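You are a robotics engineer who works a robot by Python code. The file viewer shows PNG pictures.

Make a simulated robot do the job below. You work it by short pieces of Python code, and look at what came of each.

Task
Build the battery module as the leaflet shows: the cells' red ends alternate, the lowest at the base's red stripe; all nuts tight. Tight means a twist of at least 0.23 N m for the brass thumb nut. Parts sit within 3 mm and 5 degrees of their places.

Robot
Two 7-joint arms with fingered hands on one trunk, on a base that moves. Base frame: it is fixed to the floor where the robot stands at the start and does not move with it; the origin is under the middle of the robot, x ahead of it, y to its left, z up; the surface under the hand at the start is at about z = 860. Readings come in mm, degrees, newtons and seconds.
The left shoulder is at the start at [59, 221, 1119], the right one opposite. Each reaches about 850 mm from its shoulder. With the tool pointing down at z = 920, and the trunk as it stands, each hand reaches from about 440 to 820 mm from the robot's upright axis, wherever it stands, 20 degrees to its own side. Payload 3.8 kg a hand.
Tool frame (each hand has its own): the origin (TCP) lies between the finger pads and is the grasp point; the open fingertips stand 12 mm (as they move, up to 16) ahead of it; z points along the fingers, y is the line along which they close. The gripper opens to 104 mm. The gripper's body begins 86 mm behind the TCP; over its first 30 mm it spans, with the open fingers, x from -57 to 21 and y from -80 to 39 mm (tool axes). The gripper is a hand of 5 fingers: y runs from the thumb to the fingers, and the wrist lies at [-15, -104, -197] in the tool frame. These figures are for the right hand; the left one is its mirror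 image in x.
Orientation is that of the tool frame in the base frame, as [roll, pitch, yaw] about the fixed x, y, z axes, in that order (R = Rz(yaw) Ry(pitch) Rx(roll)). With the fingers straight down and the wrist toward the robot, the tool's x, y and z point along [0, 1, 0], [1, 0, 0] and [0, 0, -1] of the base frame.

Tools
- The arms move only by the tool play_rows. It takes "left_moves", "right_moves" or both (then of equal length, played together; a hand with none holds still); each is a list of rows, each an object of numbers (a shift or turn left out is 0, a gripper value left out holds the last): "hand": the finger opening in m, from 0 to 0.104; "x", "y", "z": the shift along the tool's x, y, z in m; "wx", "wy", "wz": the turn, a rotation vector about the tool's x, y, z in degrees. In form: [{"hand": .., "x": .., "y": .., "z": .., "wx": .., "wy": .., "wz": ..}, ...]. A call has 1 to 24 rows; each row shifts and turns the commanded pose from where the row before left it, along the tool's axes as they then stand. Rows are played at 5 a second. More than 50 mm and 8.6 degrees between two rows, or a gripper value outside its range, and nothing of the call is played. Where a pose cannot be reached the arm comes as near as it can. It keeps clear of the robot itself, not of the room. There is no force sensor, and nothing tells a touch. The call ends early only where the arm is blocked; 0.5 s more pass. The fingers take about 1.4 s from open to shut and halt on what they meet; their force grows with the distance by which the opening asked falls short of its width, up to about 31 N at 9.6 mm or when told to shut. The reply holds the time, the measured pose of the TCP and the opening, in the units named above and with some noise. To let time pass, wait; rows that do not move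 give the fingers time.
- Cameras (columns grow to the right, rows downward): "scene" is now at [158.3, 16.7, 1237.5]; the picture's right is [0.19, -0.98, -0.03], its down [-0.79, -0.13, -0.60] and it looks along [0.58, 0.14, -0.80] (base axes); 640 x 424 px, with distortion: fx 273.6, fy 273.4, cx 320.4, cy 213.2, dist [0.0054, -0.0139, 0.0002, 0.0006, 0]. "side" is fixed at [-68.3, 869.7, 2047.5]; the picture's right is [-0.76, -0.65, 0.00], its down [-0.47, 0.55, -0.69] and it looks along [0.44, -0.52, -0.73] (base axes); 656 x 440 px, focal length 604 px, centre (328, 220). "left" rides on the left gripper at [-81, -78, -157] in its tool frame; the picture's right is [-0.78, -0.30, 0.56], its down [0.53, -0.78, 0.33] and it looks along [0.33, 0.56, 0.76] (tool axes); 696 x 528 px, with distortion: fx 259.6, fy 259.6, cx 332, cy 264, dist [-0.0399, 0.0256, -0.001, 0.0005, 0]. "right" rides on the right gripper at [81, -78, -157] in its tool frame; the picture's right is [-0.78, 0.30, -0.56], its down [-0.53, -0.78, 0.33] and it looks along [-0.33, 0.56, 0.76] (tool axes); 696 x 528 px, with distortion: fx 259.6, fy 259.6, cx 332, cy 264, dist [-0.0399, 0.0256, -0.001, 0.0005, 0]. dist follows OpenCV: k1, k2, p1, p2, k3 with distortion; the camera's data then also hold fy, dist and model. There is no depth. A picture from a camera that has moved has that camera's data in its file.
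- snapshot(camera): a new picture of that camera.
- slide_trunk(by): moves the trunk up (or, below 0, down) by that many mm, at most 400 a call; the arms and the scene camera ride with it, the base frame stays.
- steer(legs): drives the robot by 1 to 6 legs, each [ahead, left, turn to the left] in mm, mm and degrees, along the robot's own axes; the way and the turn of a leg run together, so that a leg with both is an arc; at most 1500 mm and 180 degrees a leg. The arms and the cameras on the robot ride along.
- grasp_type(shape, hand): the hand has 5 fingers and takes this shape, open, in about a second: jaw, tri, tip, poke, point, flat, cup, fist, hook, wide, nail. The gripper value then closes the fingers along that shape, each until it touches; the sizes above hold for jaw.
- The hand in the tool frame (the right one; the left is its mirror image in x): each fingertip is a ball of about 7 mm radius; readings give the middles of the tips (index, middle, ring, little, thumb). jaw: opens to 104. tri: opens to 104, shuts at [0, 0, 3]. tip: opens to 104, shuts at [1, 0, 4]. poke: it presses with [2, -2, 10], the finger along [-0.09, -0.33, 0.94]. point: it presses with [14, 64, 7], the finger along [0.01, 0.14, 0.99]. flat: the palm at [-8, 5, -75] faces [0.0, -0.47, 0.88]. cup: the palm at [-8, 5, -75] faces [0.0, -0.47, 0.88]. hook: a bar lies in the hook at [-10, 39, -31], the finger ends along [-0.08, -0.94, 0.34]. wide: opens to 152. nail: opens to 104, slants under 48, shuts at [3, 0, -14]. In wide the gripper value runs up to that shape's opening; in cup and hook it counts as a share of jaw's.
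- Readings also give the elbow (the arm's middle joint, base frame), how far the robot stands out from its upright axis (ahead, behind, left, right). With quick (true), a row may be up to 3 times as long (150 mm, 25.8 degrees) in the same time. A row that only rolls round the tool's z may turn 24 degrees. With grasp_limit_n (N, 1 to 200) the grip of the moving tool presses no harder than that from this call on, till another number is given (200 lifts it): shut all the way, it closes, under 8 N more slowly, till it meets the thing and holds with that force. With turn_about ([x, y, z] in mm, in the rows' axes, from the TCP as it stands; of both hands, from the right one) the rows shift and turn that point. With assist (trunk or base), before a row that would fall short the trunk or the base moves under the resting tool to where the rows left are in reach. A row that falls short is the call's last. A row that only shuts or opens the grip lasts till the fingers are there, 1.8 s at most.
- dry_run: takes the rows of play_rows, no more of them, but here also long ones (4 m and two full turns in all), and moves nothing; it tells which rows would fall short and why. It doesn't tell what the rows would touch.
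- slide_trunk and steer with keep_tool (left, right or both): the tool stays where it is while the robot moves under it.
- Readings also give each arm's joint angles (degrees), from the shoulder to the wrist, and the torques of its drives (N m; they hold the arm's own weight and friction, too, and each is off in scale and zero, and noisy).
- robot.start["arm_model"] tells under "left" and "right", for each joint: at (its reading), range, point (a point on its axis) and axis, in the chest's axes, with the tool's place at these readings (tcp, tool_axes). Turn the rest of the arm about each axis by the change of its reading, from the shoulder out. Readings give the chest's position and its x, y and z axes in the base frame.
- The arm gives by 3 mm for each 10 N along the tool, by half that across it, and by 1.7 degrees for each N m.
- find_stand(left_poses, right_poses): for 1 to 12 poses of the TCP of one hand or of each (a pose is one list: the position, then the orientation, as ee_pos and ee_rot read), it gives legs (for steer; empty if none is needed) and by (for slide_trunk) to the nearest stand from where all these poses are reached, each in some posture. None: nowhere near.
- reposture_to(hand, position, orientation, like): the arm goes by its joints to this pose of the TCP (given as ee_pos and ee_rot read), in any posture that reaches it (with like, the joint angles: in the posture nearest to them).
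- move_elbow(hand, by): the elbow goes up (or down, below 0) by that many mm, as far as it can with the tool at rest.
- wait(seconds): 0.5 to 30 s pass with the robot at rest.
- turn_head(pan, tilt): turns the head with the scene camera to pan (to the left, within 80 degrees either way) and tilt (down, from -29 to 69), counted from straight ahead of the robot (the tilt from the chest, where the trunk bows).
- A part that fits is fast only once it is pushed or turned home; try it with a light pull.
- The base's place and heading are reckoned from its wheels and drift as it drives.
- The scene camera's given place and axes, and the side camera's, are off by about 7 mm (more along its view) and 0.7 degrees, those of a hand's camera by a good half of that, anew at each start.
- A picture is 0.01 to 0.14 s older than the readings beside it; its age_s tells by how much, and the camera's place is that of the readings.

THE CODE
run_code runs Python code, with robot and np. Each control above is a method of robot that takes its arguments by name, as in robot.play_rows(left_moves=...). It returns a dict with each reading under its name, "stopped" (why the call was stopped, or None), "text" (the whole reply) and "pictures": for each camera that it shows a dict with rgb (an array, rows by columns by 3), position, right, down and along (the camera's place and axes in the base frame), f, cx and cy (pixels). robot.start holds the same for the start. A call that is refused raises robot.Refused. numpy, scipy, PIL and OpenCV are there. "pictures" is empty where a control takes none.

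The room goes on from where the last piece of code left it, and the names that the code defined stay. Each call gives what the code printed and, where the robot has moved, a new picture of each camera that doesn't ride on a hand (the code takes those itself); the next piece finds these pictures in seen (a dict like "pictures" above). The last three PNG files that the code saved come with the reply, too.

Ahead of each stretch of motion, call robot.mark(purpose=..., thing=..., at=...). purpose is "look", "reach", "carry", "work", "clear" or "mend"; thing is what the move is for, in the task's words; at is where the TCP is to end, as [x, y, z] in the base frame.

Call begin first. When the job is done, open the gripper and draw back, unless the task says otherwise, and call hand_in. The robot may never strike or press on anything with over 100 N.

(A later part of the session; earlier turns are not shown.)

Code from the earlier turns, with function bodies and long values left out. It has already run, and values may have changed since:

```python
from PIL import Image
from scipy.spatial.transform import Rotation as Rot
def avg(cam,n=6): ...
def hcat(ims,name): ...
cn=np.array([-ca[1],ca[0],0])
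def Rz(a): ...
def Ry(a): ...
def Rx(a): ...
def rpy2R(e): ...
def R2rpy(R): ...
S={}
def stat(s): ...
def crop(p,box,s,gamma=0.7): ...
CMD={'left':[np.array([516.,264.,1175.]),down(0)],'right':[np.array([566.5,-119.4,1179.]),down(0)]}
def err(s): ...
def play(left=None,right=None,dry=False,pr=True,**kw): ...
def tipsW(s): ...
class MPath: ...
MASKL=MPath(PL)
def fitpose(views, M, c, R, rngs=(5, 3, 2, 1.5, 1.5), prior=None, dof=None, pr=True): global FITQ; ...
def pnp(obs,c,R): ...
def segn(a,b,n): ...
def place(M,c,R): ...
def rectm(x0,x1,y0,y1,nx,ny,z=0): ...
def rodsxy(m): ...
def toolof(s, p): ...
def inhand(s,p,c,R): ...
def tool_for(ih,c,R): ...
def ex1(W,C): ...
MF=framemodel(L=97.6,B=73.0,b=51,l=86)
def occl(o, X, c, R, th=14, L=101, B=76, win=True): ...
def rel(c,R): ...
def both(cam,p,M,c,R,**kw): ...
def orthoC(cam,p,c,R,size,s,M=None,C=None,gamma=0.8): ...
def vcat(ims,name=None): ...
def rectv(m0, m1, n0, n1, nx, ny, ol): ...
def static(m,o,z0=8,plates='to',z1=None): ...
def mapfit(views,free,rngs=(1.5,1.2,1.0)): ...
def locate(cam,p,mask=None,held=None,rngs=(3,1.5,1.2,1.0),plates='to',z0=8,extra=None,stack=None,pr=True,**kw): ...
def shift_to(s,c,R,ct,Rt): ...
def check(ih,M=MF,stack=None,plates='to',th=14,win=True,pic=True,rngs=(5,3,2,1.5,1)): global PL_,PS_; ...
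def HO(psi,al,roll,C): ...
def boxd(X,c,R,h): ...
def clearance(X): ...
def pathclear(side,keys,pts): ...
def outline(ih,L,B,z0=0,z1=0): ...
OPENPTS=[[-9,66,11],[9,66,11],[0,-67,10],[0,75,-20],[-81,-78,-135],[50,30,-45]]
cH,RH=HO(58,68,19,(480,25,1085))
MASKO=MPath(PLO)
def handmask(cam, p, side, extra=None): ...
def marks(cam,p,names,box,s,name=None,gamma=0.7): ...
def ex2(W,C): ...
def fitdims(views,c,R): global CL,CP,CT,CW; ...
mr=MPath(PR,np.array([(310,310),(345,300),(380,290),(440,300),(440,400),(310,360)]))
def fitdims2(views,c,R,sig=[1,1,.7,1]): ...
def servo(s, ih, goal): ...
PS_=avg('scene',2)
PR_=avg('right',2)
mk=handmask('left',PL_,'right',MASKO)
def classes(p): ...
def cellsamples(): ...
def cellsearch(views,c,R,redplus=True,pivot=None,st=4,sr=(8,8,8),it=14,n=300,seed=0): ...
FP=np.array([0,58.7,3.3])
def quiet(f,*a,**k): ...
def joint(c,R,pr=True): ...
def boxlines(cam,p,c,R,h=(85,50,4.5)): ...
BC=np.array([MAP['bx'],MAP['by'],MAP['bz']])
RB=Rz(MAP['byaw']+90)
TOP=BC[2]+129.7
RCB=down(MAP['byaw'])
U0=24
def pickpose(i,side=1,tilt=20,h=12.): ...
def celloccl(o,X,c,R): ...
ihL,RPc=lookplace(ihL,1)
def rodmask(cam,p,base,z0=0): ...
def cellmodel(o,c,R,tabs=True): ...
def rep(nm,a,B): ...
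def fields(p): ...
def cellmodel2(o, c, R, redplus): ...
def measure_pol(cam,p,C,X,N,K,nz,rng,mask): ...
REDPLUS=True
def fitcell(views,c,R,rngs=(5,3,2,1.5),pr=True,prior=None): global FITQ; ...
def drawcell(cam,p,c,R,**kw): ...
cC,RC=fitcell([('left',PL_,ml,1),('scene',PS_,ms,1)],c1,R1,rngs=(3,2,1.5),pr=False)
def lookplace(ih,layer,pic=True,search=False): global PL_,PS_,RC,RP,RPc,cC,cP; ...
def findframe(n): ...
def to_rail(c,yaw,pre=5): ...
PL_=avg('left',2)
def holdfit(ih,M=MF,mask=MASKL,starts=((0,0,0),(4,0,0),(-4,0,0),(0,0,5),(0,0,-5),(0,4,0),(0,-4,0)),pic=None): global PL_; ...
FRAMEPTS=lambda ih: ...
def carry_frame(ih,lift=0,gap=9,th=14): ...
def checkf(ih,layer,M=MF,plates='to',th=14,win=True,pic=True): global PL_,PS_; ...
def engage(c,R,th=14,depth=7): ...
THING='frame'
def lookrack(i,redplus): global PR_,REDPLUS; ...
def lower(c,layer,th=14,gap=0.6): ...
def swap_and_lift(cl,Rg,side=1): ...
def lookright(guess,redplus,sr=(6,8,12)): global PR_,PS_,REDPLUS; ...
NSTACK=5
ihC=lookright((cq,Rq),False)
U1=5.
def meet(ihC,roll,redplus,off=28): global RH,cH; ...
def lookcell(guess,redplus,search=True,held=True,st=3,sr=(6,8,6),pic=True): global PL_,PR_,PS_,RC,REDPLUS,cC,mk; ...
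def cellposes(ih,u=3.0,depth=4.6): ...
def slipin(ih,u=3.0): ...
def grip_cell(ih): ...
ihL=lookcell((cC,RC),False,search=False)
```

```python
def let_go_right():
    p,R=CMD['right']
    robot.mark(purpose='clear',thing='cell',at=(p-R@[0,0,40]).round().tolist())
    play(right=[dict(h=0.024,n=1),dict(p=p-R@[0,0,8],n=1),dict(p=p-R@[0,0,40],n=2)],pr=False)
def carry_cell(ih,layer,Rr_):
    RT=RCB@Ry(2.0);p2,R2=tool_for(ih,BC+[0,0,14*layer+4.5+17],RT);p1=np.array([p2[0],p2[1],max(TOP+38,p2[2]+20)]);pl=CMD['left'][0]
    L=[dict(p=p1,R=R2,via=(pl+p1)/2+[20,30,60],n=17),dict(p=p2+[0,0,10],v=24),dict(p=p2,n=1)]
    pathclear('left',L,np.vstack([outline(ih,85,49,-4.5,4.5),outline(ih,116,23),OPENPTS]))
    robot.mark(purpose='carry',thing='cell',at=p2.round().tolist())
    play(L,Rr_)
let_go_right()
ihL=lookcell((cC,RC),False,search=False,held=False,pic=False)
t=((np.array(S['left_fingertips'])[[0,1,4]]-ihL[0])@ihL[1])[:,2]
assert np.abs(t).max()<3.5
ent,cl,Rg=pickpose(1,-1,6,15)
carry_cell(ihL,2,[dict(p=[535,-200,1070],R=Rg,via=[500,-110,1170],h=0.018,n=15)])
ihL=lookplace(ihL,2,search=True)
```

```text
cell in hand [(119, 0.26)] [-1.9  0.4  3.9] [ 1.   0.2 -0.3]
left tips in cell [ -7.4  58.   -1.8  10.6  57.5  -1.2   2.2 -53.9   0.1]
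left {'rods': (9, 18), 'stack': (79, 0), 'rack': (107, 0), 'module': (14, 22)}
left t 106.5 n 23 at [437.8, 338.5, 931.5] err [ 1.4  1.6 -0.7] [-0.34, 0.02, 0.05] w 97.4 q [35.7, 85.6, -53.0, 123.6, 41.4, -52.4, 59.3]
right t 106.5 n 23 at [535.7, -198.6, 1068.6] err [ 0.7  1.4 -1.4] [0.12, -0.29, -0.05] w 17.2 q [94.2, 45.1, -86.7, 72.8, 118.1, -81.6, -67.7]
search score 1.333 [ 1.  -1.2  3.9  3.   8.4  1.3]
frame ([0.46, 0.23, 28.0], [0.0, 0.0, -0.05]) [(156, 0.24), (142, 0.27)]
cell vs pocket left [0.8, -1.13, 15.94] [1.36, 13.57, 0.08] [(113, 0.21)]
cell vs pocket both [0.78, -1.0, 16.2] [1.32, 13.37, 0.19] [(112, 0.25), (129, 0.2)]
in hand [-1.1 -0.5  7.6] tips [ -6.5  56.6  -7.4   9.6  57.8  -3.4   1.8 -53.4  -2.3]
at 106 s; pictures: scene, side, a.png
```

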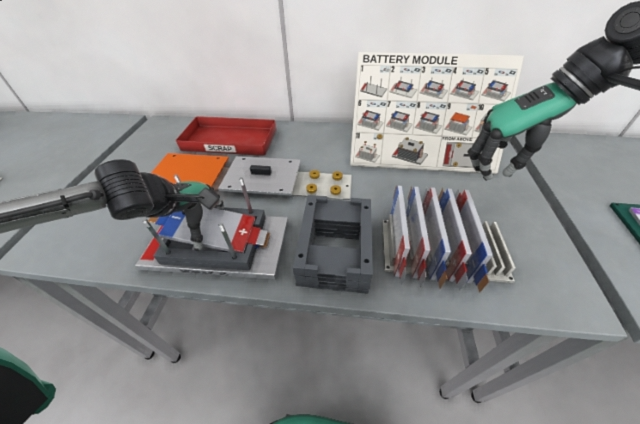

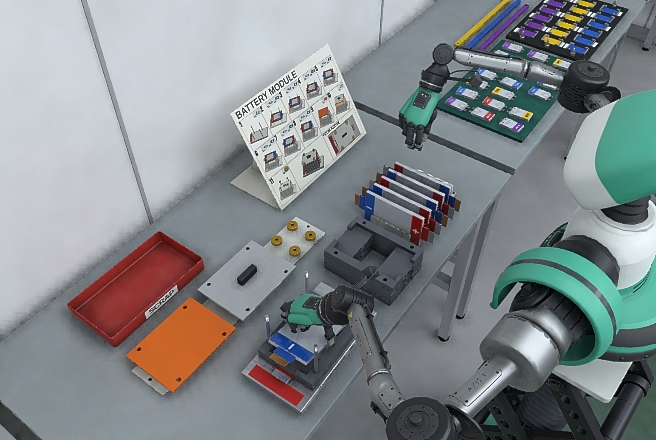

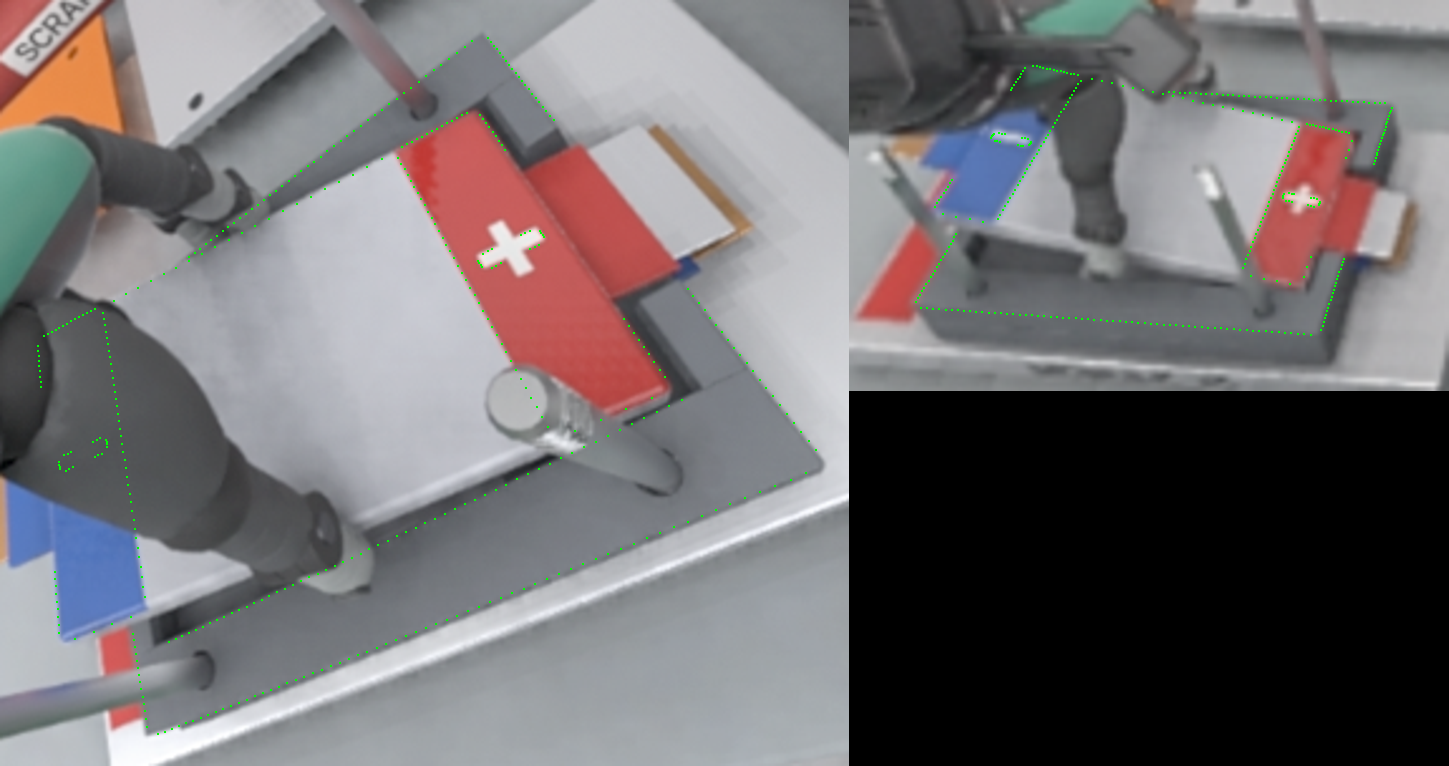

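```python
def seat(zc=None,pitch=None):
    t=((np.array(S['left_fingertips'])[[0,1,4]]-ihL[0])@ihL[1])[:,2]
    zc=zc or max(5.2,t.max()+7.3+0.6)
    cur=np.degrees(Rot.from_matrix(RPc.T@RC).as_rotvec())[1];pitch=pitch if pitch is not None else np.clip(cur,3,6.0)
    p,R=shift_to('left',cC,RC,cP+RP@[-0.4,0,zc],RPc@Ry(pitch));p0=CMD['left'][0]
    robot.mark(purpose='carry',thing='cell',at=p.round().tolist())
    play([dict(p=[p[0],p[1],p0[2]-0.25*(p0[2]-p[2])],R=CMD['left'][1]@Rot.from_rotvec(Rot.from_matrix(CMD['left'][1].T@R).as_rotvec()*[1,0.4,1]).as_matrix(),n=2),dict(p=p,R=R,n=2)])
seat();ihL=lookplace(ihL,2)
```

```text
left t 108.5 n 4 at [436.9, 338.0, 920.8] err [ 1.7  1.3 -0.5] [0.16, -0.27, -0.2] w 97.9 q [33.2, 89.4, -54.6, 122.3, 42.1, -40.5, 63.1]
frame ([0.66, 0.09, 28.0], [0.0, 0.0, -0.11]) [(149, 0.26), (128, 0.33)]
cell vs pocket left [0.7, 0.35, 6.08] [-0.08, 7.02, -0.33] [(110, 0.21)]
cell vs pocket both [0.71, 0.38, 6.29] [-0.23, 7.11, -0.28] [(110, 0.25), (121, 0.22)]
in hand [-0.9 -0.1  8. ] tips [ -5.8  55.2  -7.2  10.2  57.1  -3.4   2.1 -53.7  -2.7]
at 108 s; pictures: scene, side, a.png
```

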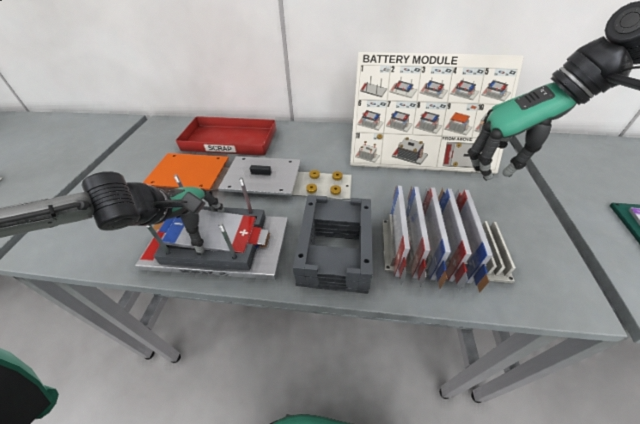

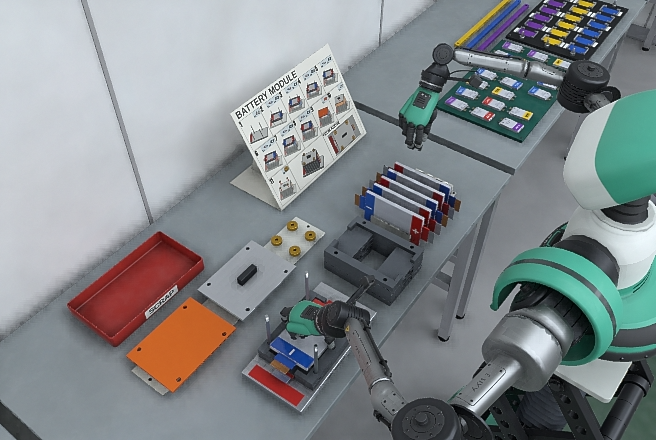

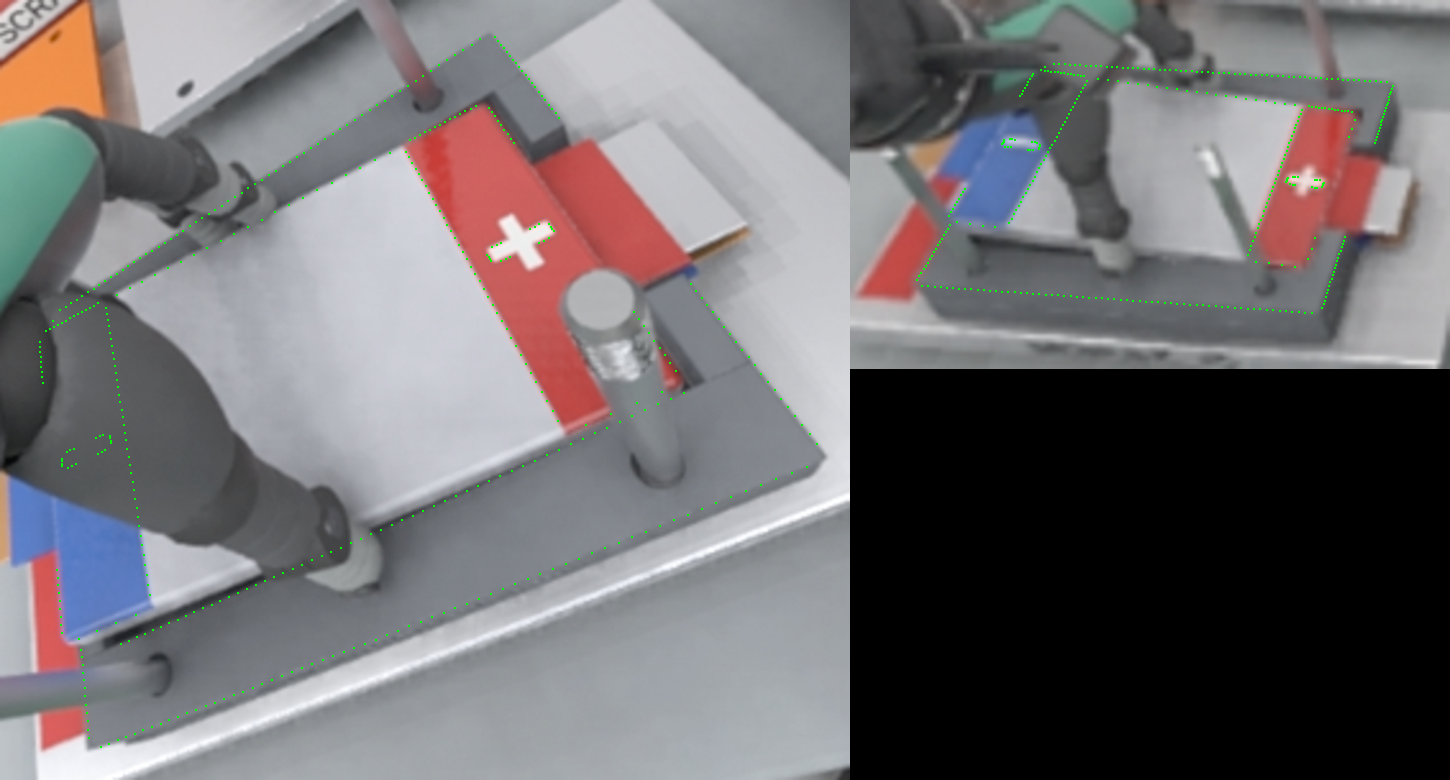

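```python
def release_cell(layer):
    d=RP.T@(cC-cP);rv=np.degrees(Rot.from_matrix(RPc.T@RC).as_rotvec());th=np.radians(rv[1])
    uflat=d[0]-84.3*np.cos(th)+4.5*np.sin(th)+84.3   # where the middle ends up when it pivots on its low end
    t=((np.array(S['left_fingertips'])[[0,1,4]]-ihL[0])@ihL[1])[:,2];dz=np.clip(d[2]-(t.max()+7.0),0,2)
    p,R=CMD['left'];p=p+RP@[-uflat+0.1,-d[1],-dz];R=R@Rz(-rv[2]*0.7);print('shift',round(-uflat,1),round(-d[1],1),round(-dz,1))
    robot.mark(purpose='carry',thing='cell',at=p.round().tolist())
    play([dict(p=p,R=R,n=1),dict(n=1)],pr=False)
    robot.mark(purpose='clear',thing='cell',at=(p+[0,0,15]).round().tolist())
    play([dict(p=p+[0,0,0.3],h=0.104,n=1),dict(p=p+[0,0,0.8],n=2),dict(p=p+[0,0,15],n=2)])
    lookplace([cP+[0,0,-5],RPc],layer)
release_cell(2)
```

```text
shift -1.9 -0.4 -2.0
left t 112.8 n 5 at [437.4, 336.3, 934.2] err [ 1.6  1.3 -0.1] [0.25, -0.24, -0.01] w 102.9 q [34.1, 90.1, -53.4, 123.4, 44.4, -41.9, 62.0]
frame ([0.58, 0.03, 28.0], [0.0, 0.0, -0.04]) [(169, 0.29), (168, 0.34)]
cell vs pocket left [0.01, -0.83, -4.78] [-0.47, 0.26, 0.16] [(120, 0.15)]
cell vs pocket both [-0.02, -0.48, -4.22] [-0.38, 0.04, 0.23] [(120, 0.14), (121, 0.18)]
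in hand [ 2.5 -0.6 31.4] tips [ -7.4  54.8 -30.    9.6  57.2 -29.1   0.1 -59.9 -27.6]
at 113 s; pictures: scene, side, a.png
```

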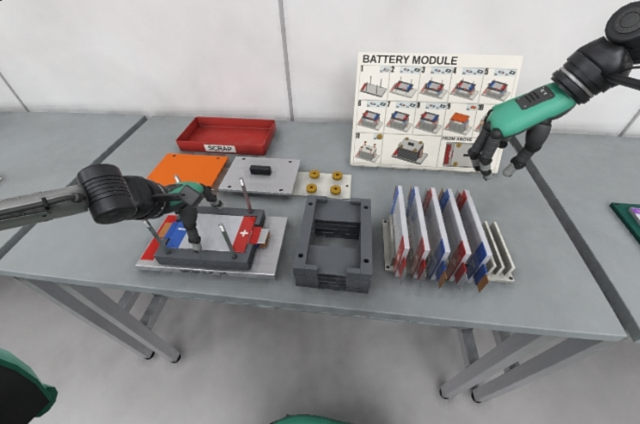

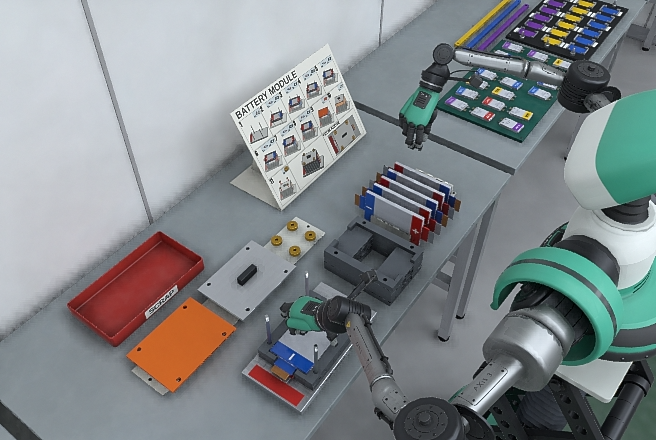

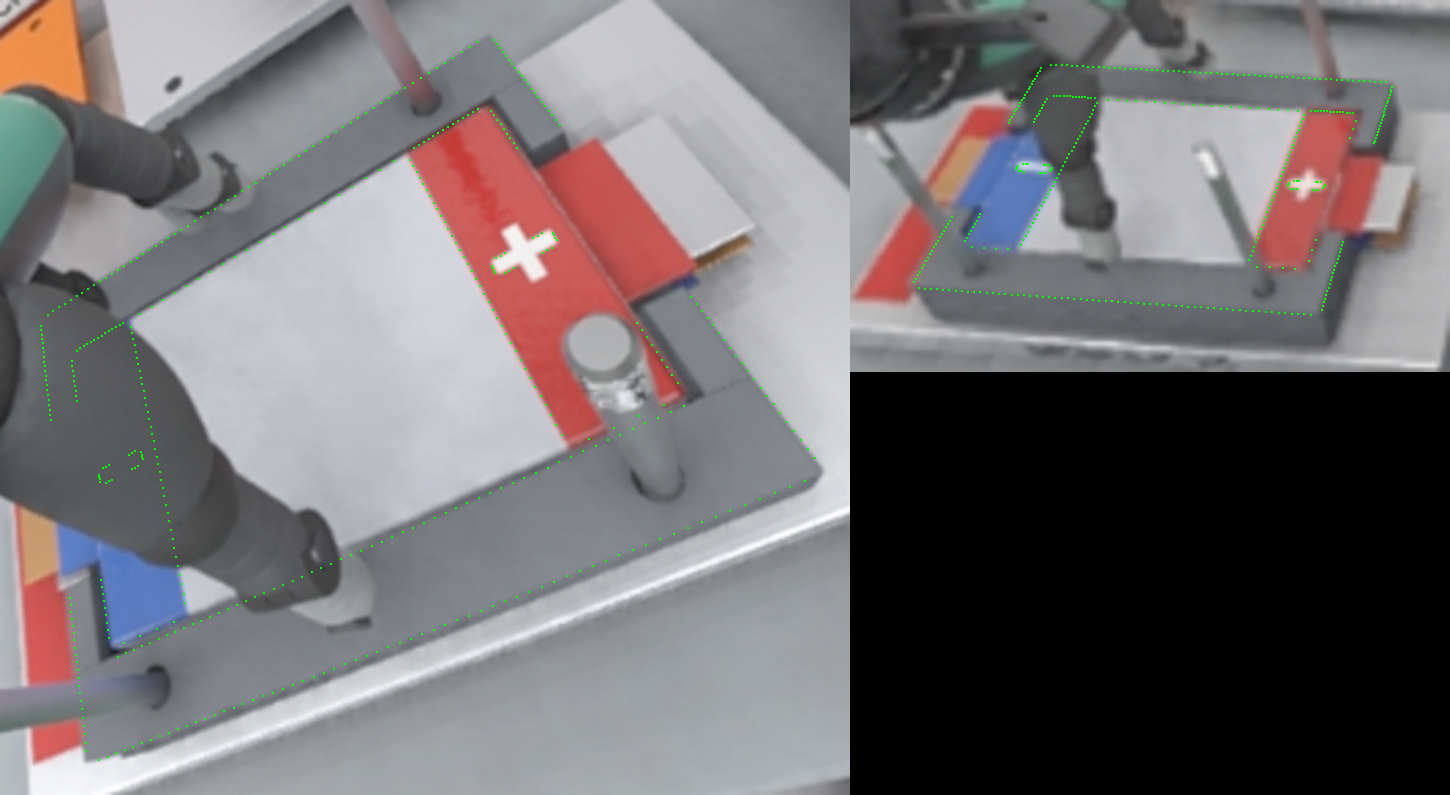

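```python
IHF=(np.array([0.7,-65.4,5.6]),rpy2R([172,0.7,-0.3]))
def fetch_frame(n,Rr_=None):
    global NSTACK
    NSTACK=n;fcn,fy,p_=findframe(n);L,g,Rs=to_rail(fcn,fy)
    if n==1: L[-1]['p']=g=g+[0,0,2.0]
    robot.mark(purpose='reach',thing='frame',at=g.round().tolist())
    play(L);assert np.abs(err('left')[0]).max()<3.5
    play([dict(h=0.0,n=1)],grasp_limit_n=18,pr=False);print('rail',S['left_gripper_width']);assert 13<S['left_gripper_width']<22
    robot.mark(purpose='carry',thing='frame',at=[502,341,1028])
    play([dict(p=g+[0,0,5],n=1),dict(p=[g[0],g[1],max(g[2]+40,975)],v=22)],pr=False);NSTACK=n-1
    c,R,ih=holdfit(IHF);assert np.abs(ih[0]-IHF[0]).max()<7
    L,hp=carry_frame(ih);play(L,Rr_)
    return checkf(ih,7-n)
cF,RF,ih=fetch_frame(5)
```

```text
fit [(356, 0.2)] c [469.34, 68.52, 932.3] rpy [0.0, 0.0, 4.88]
left t 117.3 n 20 at [475.9, 8.3, 928.6] err [1.3 1.8 0. ] [0.11, -0.09, -0.18] w 39.0 q [58.6, 27.8, -62.6, 88.2, 77.8, -71.1, -36.2]
rail 17.9
held (176, 0.13) [  1.5 -64.2   5.5] [172.1   0.2   0.2] world rpy [-3.  -0.3  4.6]
left {'rods': (21, 14), 'stack': (51, 0), 'rack': (54, 0), 'module': (97, 2)}
left t 123.8 n 17 at [501.2, 339.6, 1027.6] err [ 0.1 -1.  -0.5] [0.32, -0.15, -0.14] w 15.9 q [55.4, 70.6, -48.1, 107.0, 62.4, -75.9, 38.2]
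left  ([0.43, -0.98, 151.3], [0.35, -0.51, 0.04]) [(170, 0.19)] [-0.1  0.1  0.1  0.   0.   0. ]
scene ([0.36, -1.19, 151.25], [0.24, -0.56, 0.06]) [(337, 0.15)] [ 0.2  0.   0.1 -0.  -0.  -0. ]
both  ([0.4, -1.0, 151.23], [0.3, -0.56, 0.06]) tips [ -8.3  15.7   4.3   8.7  14.2   3.3  -1.2 -16.    3.1]
at 124 s; pictures: scene, side, a.png
```

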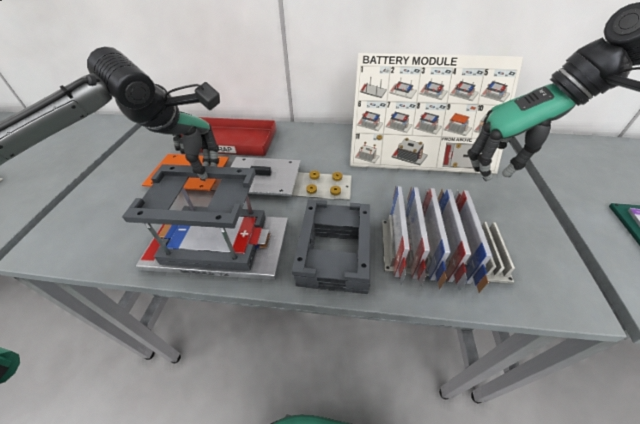

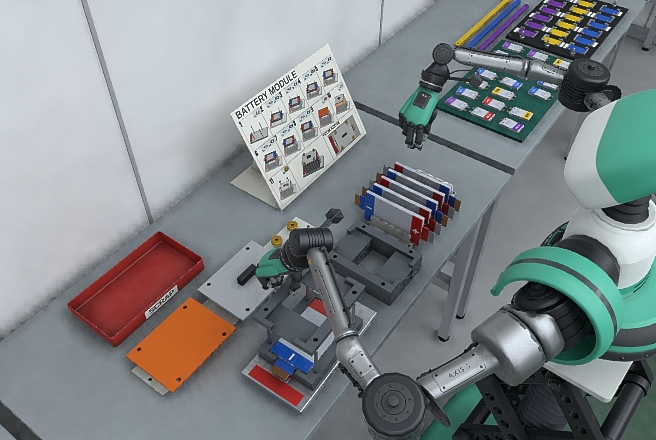

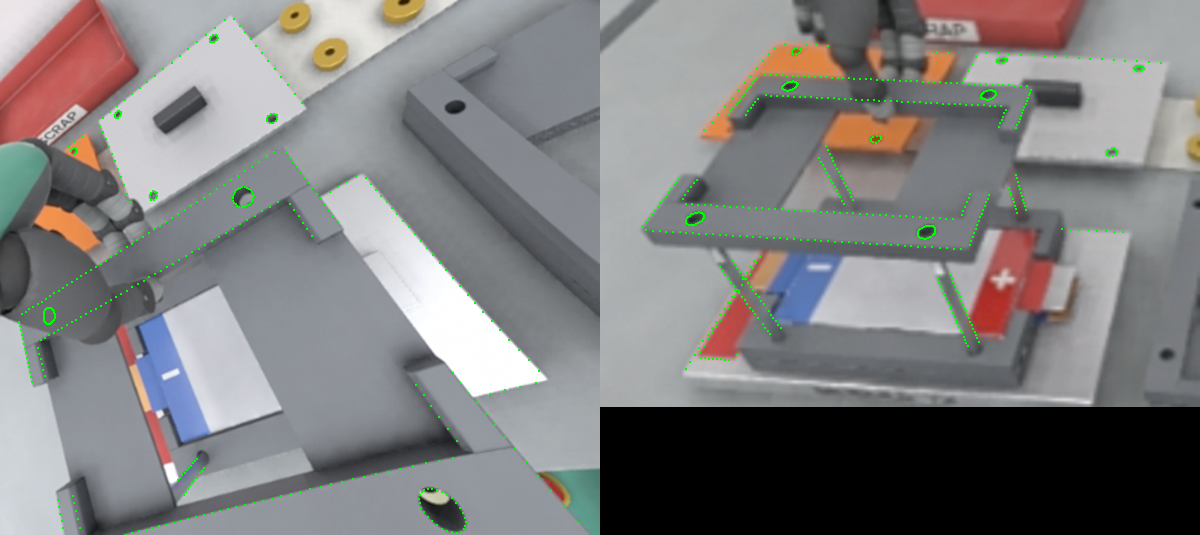

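```python
def engage(c,R,th=14,depth=7,Rr_=None):
    lag=err('left')[0]*[0.6,0.6,0]
    p,Rr=shift_to('left',c,R,np.array([BC[0],BC[1],TOP+th+3])+lag,RB)
    robot.mark(purpose='carry',thing=THING,at=(p-[0,0,3+depth]).round().tolist())
    play([dict(p=p,R=Rr,n=2),dict(p=p-[0,0,3+depth],n=4)],Rr_)
def engaged(c,R,th=14,depth=7):
    d,rv=rel(c,R);return abs(d[2]-(129.7+th-depth))<2.6 and np.abs(rv).max()<1.5 and np.abs(d[:2]).max()<1.7
U0=29
ent,cl,Rg=pickpose(1,-1,6,15)
engage(cF,RF,Rr_=[dict(p=ent+[0,0,45],R=Rg,via=[535,-90,1065],h=0.018,n=7)]);cF,RF,ih=checkf(ih,2);print(engaged(cF,RF))
d=lookrack(1,True)
if engaged(cF,RF):
    L,pe=lower(cF,2);off=np.clip(d@cn,-1.5,1.5)*0.4*cn;ent=ent+off;cl=cl+off
    robot.mark(purpose='carry',thing='frame',at=pe.round().tolist())
    play(L,[dict(p=ent+[0,0,25],n=3),dict(p=ent,n=5)]);stat('right')
    cF,RF,ih=checkf(ih,2);crop(avg('right',1),(150,180,450,420),2).save('b.png')
```

```text
left t 125.8 n 7 at [502.2, 340.3, 1014.9] err [ 1.4 -0.6  2. ] [0.33, 0.07, 0.01] w 16.3 q [54.4, 70.3, -48.4, 106.1, 62.5, -74.8, 37.9]
right t 125.8 n 7 at [534.0, -53.6, 998.1] err [-0.6  1.7 -1.6] [0.13, -0.39, -0.05] w 17.2 q [88.9, 29.0, -90.6, 71.6, 113.1, -67.9, -57.4]
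left  ([2.97, 0.66, 139.8], [4.03, 4.12, -1.03]) [(144, 0.35)] [-0.8  0.5 -0.1  0.  -0.   0.1]
scene ([9.02, 5.13, 135.0], [6.43, 2.76, 0.25]) [(212, 0.28)] [ 0.   0.  -0.1 -0.   0.   0. ]
both  ([2.99, 0.65, 139.99], [4.01, 4.03, -1.05]) tips [ -8.3  15.7   4.3   9.   15.4   3.6  -0.4 -14.6   2.4]
False
cell 1 top off [ 0.8 -0.9 -0.1] [(30, 0.33)]
at 126 s; pictures: scene, side, a.png
```

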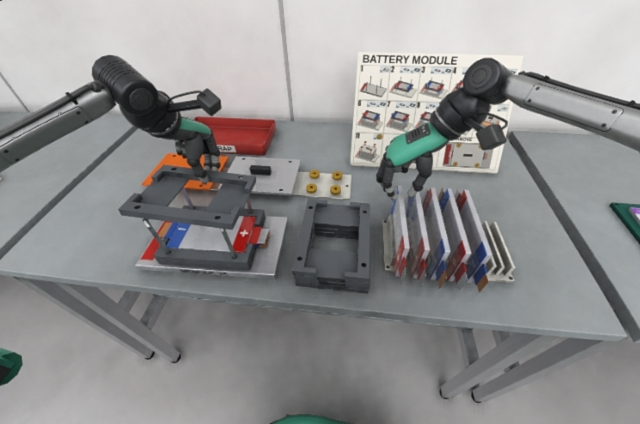

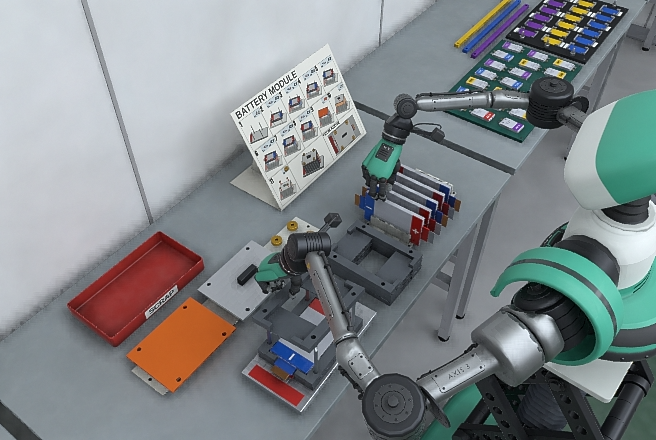

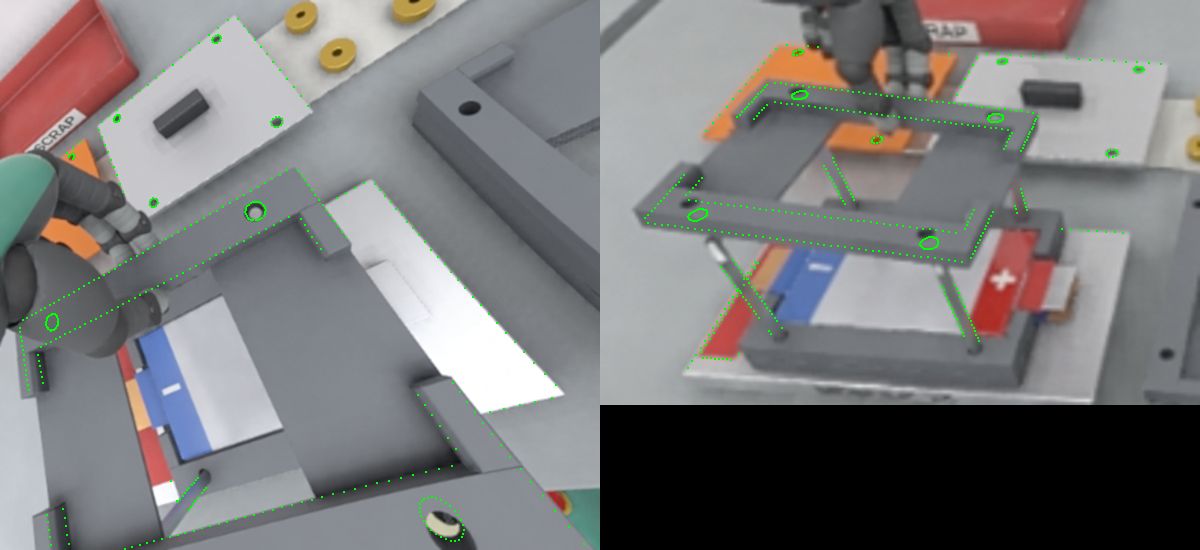

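```python
def holes_vs_rods(c,R,th=14):
    for nm,sx,sy in(('FL',1,-1),('FR',-1,-1),('NL',1,1),('NR',-1,1)):
        h=c+R@[sx*70,sy*62,-th];q=BC+RB@[sx*70,sy*62,129.7];print(nm,(h-q).round(2).tolist(),end=' ')
    print()
best=None
for rx in(2,5,8):
    for ry in(4,7,10):
        R=Rot.from_rotvec(np.radians([rx,ry,0])).as_matrix()@RB;c=BC+RB@[-70,-62,134]-R@[-70,-62,0]
        c,R=fitpose([('left',PL_,MASKL,1),('scene',PS_,handmask('scene',PS_,'left'),1)],MF,c,R,rngs=(6,4,2,1.5,1),pr=False);sc=sum(n/(0.2+m) for n,m in FITQ)
        if best is None or sc>best[0]: best=(sc,c,R,FITQ)
_,cF,RF,q=best;print(rel(cF,RF),q);holes_vs_rods(cF,RF);stat('left')
ih=inhand('left',PL_,cF,RF);print(ih[0],R2rpy(ih[1]))
hcat([both('left',PL_,MF,cF,RF,size=800),both('scene',PS_,MF,cF,RF,size=700)],'a.png')
```

```text
([2.33, 0.58, 146.16], [4.55, 6.83, -0.83]) [(162, 0.18), (341, 0.16)]
FL [1.74, 0.93, 2.07] FR [-1.03, 1.24, -10.58] NL [2.38, 2.17, 15.78] NR [-0.39, 2.48, 3.13] 
left [502.2, 340.3, 1014.9] [-171.5, 0.1, 96.2] w 16.3 q [54.4, 70.3, -48.4, 106.1, 62.5, -74.8, 37.9] tq [10.84, 5.91, 6.6, 2.83, -0.56, 0.39, -0.05] tips [[-8.3, 15.7, 4.3], [9.0, 15.4, 3.6], [25.6, -4.9, -65.0], [37.1, -6.5, -70.5], [-0.4, -14.6, 2.4]]
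[  2.  -63.4  -1. ] [177.8   5.5   0.5]
at 126 s; pictures: a.png
```

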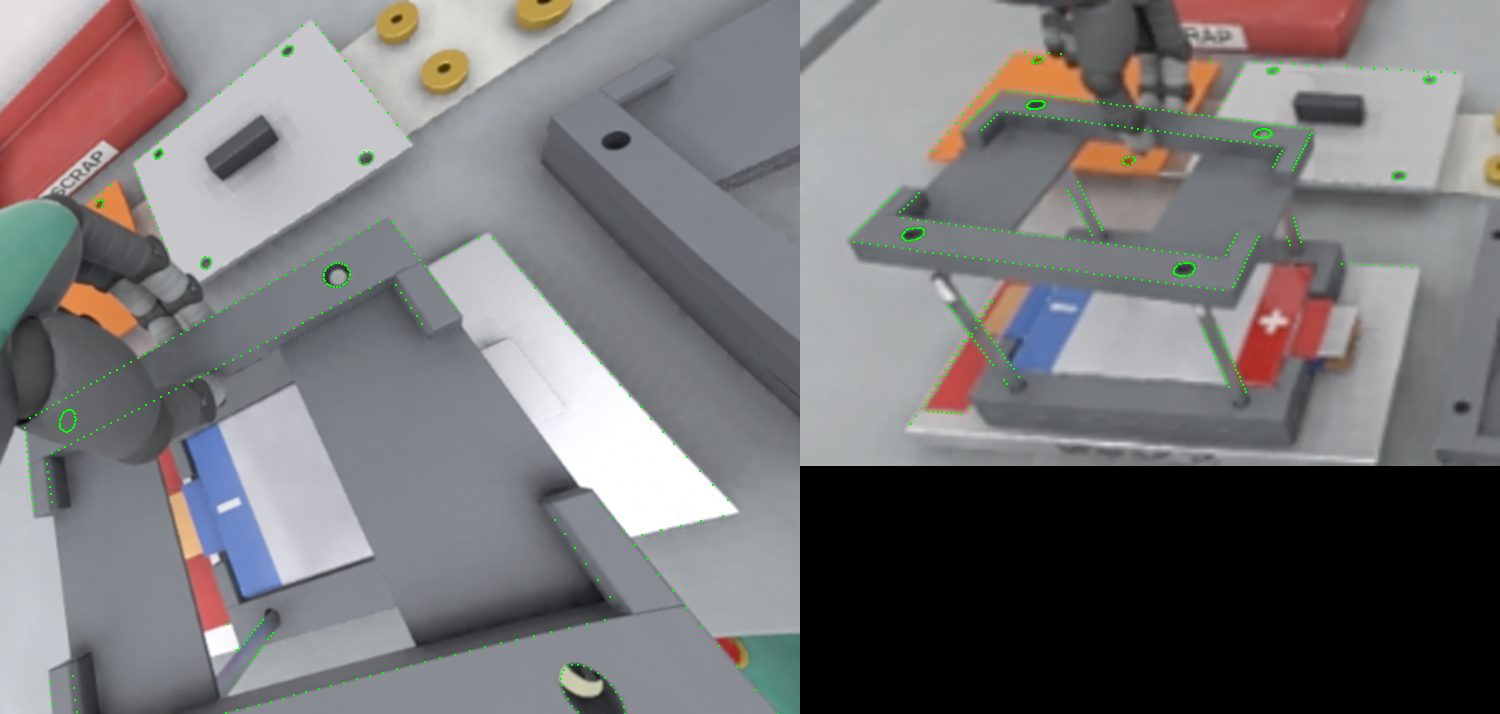

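```python
p,R=CMD['left']
robot.mark(purpose='mend',thing='frame',at=(p+[0,0,12]).round().tolist())
play([dict(p=p+[0,0,12],n=3)])
ih0=(IHF[0]*0.5+ih[0]*0.5,rpy2R([174,2.5,0.3]))
cF,RF,ih=checkf(ih0,2);holes_vs_rods(cF,RF);print(ih[0],R2rpy(ih[1]))
```

```text
left t 126.8 n 3 at [501.3, 341.7, 1024.4] err [ 0.5  0.8 -0.5] [0.26, -0.14, 0.01] w 16.1 q [55.1, 70.6, -47.7, 106.4, 63.2, -75.8, 37.6]
left  ([1.42, 2.75, 151.65], [-0.74, 2.52, -0.99]) [(154, 0.13)] [ 0.2 -0.1 -0.5  0.  -0.  -0. ]
scene ([1.34, 2.23, 151.6], [-0.5, 2.58, -0.94]) [(335, 0.13)] [ 0.   0.   0.1 -0.   0.  -0. ]
both  ([1.39, 2.7, 151.56], [-0.65, 2.5, -1.01]) tips [ -8.3  15.7   4.3   9.   15.4   3.6   0.9 -14.6   1.6]
FL [2.05, 1.55, 4.61] FR [-0.4, 1.32, 5.62] NL [1.96, 3.77, 10.14] NR [-0.48, 3.53, 11.14] 
[  3.2 -63.5   3.4] [174.2   0.    1.1]
at 127 s; pictures: scene, side, a.png
```

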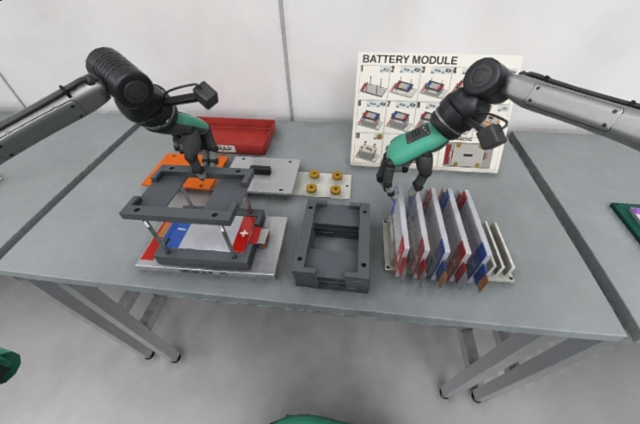

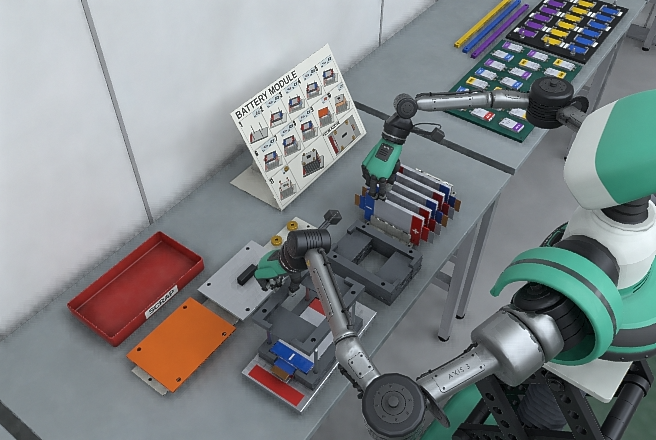

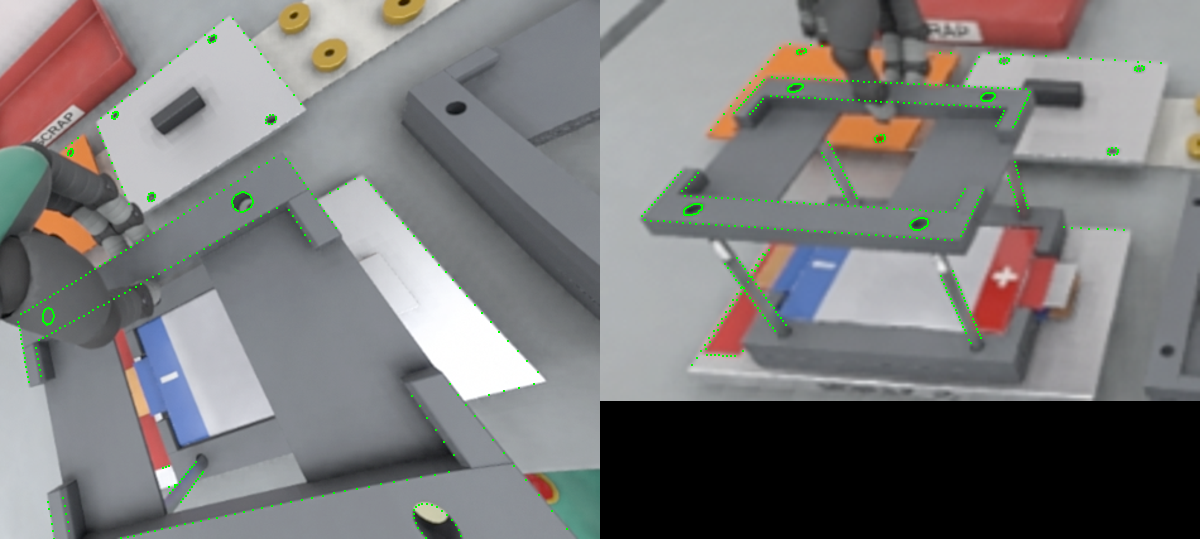

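```python
def worst(c,R,th=14): return max(np.linalg.norm((c+R@[sx*70,sy*62,-th]-BC-RB@[sx*70,sy*62,0])[:2]) for sx in(1,-1) for sy in(1,-1))
def thread_on(c,R,ih,layer,th=14,depth=7,**kw):
    for k in range(3):
        if worst(c,R,th)<(0.55 if k==0 else 0.8) and np.abs(rel(c,R)[1][:2]).max()<1.0: break
        lag=err('left')[0]*[0.3,0.3,0]
        p,Rr=shift_to('left',c,R,np.array([BC[0],BC[1],TOP+th+3.5])+lag,RB)
        robot.mark(purpose='carry',thing=THING,at=p.round().tolist())
        play([dict(p=p,R=Rr,n=2)],pr=False);c,R,ih=checkf(ih,layer,th=th,pic=False,**kw);print('worst',round(worst(c,R,th),2))
    else: raise RuntimeError('not aligned')
    p=CMD['left'][0]-np.r_[(c-BC)[:2]*0.5,c[2]-(TOP+th-depth)]
    robot.mark(purpose='carry',thing=THING,at=p.round().tolist())
    play([dict(p=p,v=2.8)]);c,R,ih=checkf(ih,layer,th=th,**kw);print('engaged',engaged(c,R,th,depth));return c,R,ih
cF,RF,ih=thread_on(cF,RF,ih,2)
```

```text
left  ([0.44, 1.01, 147.98], [0.51, -0.01, -0.28]) [(165, 0.17)] [-0.3  1.  -0.2 -0.   0.   0. ]
scene ([0.41, 0.98, 147.65], [0.38, -0.18, -0.24]) [(332, 0.15)] [ 0.1  0.  -0.  -0.   0.  -0. ]
both  ([0.34, 1.04, 147.8], [0.44, -0.19, -0.27]) tips [ -8.3  15.7   4.3   9.   15.4   3.6   0.9 -14.6   1.6]
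worst 1.62
left  ([-0.0, 1.33, 147.39], [0.01, -0.29, -0.84]) [(157, 0.15)] [ 0.1  0.4 -0.2  0.   0.   0. ]
scene ([-0.17, 1.01, 147.27], [-0.05, -0.23, -0.77]) [(335, 0.15)] [ 0.   0.1 -0.  -0.  -0.  -0. ]
both  ([-0.05, 1.34, 147.24], [-0.02, -0.31, -0.81]) tips [ -8.6  15.7   4.5   7.5  14.3   3.4  -0.2 -15.1   3.1]
worst 2.48
left  ([0.82, -0.49, 146.61], [0.04, -0.06, -0.35]) [(153, 0.13)] [ 0.1  0.3 -0.5  0.   0.   0. ]
scene ([1.05, -0.25, 146.09], [0.03, -0.01, -0.21]) [(337, 0.14)] [ 0.  0.  0. -0. -0.  0.]
both  ([0.78, -0.45, 146.49], [0.0, -0.05, -0.32]) tips [ -8.6  15.7   4.5   7.5  14.3   3.4  -0.2 -15.1   3.1]
worst 1.43
Traceback (most recent call last):
  File "code76", line 14, in <module>
    cF,RF,ih=thread_on(cF,RF,ih,2)
             ~~~~~~~~~^^^^^^^^^^^^
  File "code76", line 10, in thread_on
    else: raise RuntimeError('not aligned')
          ^^^^^^^^^^^^^^^^^^^^^^^^^^^^^^^^^
RuntimeError: not aligned
at 129 s; pictures: scene, side
```

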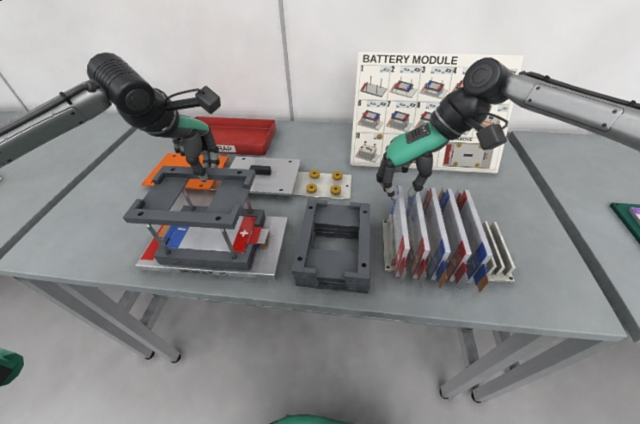

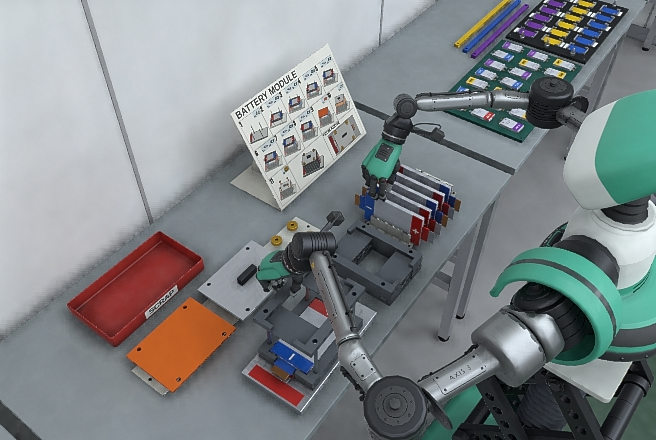

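```python
def put_on(c,R,ih,layer,th=14,depth=7,gain=0.75,**kw):
    p1,R1=shift_to('left',c,R,np.array([BC[0],BC[1],c[2]]),RB);p0,Ra=CMD['left']
    p=p0+gain*(p1-p0);Rr=Ra@Rot.from_rotvec(gain*Rot.from_matrix(Ra.T@R1).as_rotvec()).as_matrix();h=c[2]-th-TOP
    robot.mark(purpose='carry',thing=THING,at=(p-[0,0,h+depth]).round().tolist())
    play([dict(p=p-[0,0,max(h-2.5,0.3)],R=Rr,n=1 if h<5 else 2),dict(p=p-[0,0,h+depth],n=4)])
    c,R,ih=checkf(ih,layer,th=th,**kw);print('engaged',engaged(c,R,th,depth));return c,R,ih
cF,RF,ih=checkf(ih,2,pic=False)
cF,RF,ih=put_on(cF,RF,ih,2);holes_vs_rods(cF,RF)
```

```text
left  ([0.82, -0.54, 146.57], [0.05, -0.05, -0.33]) [(153, 0.15)] [ 0.1  0.3 -0.5  0.   0.   0. ]
scene ([0.88, -0.42, 146.24], [0.02, 0.0, -0.21]) [(338, 0.14)] [ 0.1  0.1 -0.  -0.  -0.   0. ]
both  ([0.78, -0.49, 146.46], [0.0, -0.05, -0.31]) tips [ -8.6  15.7   4.5   7.5  14.3   3.4  -0.2 -15.1   3.1]
left t 130.0 n 5 at [499.6, 342.0, 1012.7] err [0.4 2.  0.4] [0.05, -0.18, -0.01] w 15.7 q [52.9, 71.7, -48.1, 108.3, 60.2, -73.1, 41.9]
left  ([0.16, -0.37, 137.09], [-0.22, -0.45, 0.49]) [(161, 0.16)] [-0.9  0.5 -0.3 -0.  -0.  -0. ]
scene ([-0.4, -1.17, 137.74], [-0.48, -0.41, 0.5]) [(339, 0.15)] [ 0.1  0.1 -0.  -0.   0.  -0. ]
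both  ([0.15, -0.38, 137.06], [-0.29, -0.46, 0.51]) tips [ -8.6  15.7   4.5   7.6  14.2   4.1  -0.2 -15.1   3.1]
engaged True
FL [-0.42, 0.03, -6.6] FR [0.82, 0.17, -5.77] NL [-0.3, -1.08, -7.52] NR [0.94, -0.94, -6.69]
at 130 s; pictures: scene, side, a.png
```

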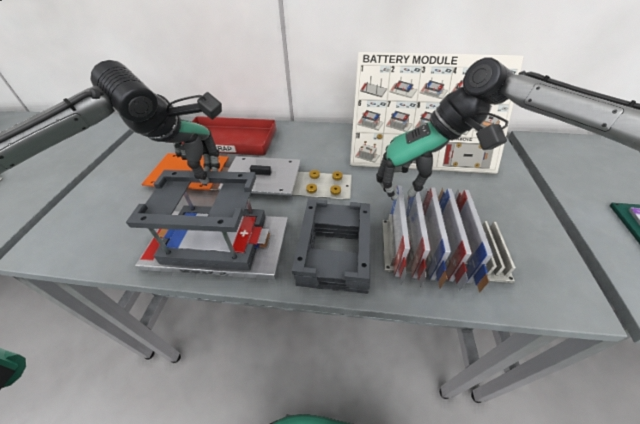

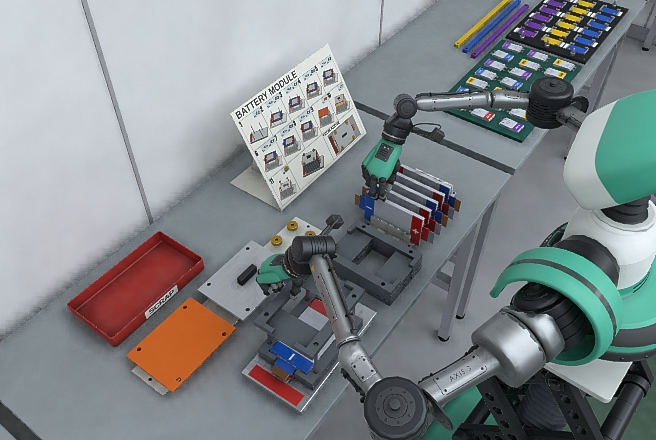

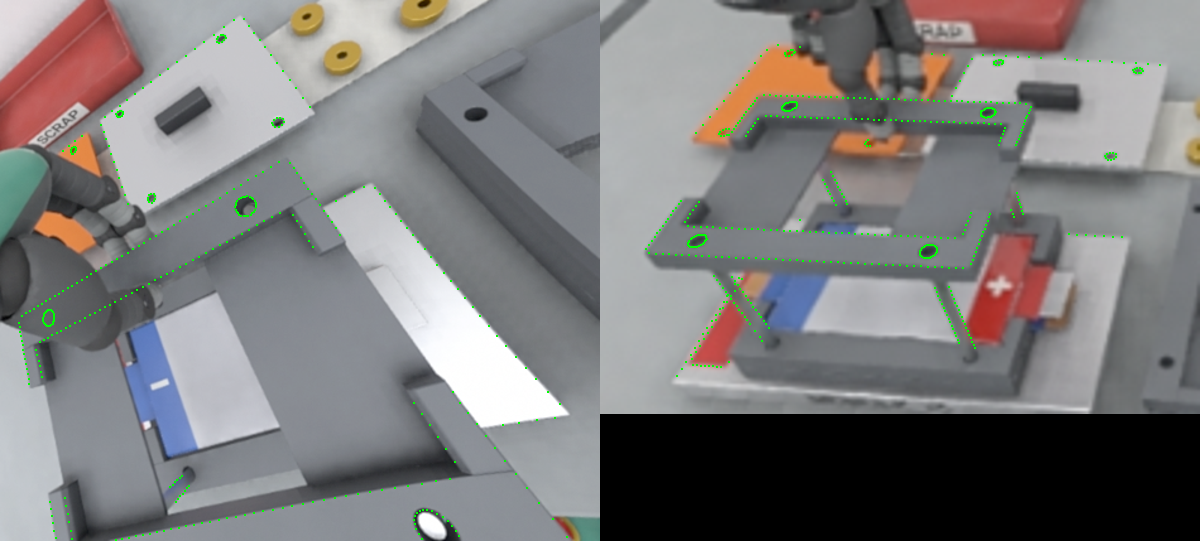

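```python
L,pe=lower(cF,2)
robot.mark(purpose='carry',thing='frame',at=pe.round().tolist())
play(L,[dict(p=ent+[0,0,25],n=3),dict(p=ent,n=5)]);stat('right')
cF,RF,ih=checkf(ih,2);hcat([crop(avg('right',1),(150,180,450,420),2),crop(PS_,(360,140,470,260),4)],'b.png')
```

```text
left t 132.1 n 8 at [500.5, 340.3, 921.6] err [ 1.5 -0.   3.8] [0.28, -0.35, -0.21] w 15.7 q [44.0, 69.2, -52.4, 104.3, 51.6, -61.7, 45.0]
right t 132.1 n 8 at [534.7, -55.7, 954.5] err [ 0.1 -0.4 -0.2] [0.13, -0.39, -0.05] w 17.2 q [85.0, 28.0, -92.1, 69.4, 112.3, -64.4, -60.4]
right [534.7, -55.7, 954.5] [-174.1, 0.4, -175.8] w 17.2 q [85.0, 28.0, -92.1, 69.4, 112.3, -64.4, -60.4] tq [16.22, -1.39, 9.2, -1.06, 0.57, 0.38, -0.16] tips [[8.7, 15.9, 3.6], [-8.6, 16.1, 3.7], [-24.9, -6.8, -55.3], [-35.9, -8.7, -62.0], [0.2, -16.5, 2.9]]
left  ([-0.14, -0.66, 44.61], [0.16, -0.72, 0.61]) [(155, 0.19)] [-0.  -0.9 -0.8  0.  -0.  -0. ]
scene ([-0.62, -0.76, 45.08], [0.2, -0.23, 0.69]) [(335, 0.13)] [ 0.1  0.  -0.  -0.   0.  -0. ]
both  ([-0.1, -0.61, 44.59], [0.14, -0.51, 0.62]) tips [ -8.8  15.1   3.5   8.9  14.2   3.4  -0.2 -15.1   3.1]
at 132 s; pictures: scene, side, a.png, b.png
```

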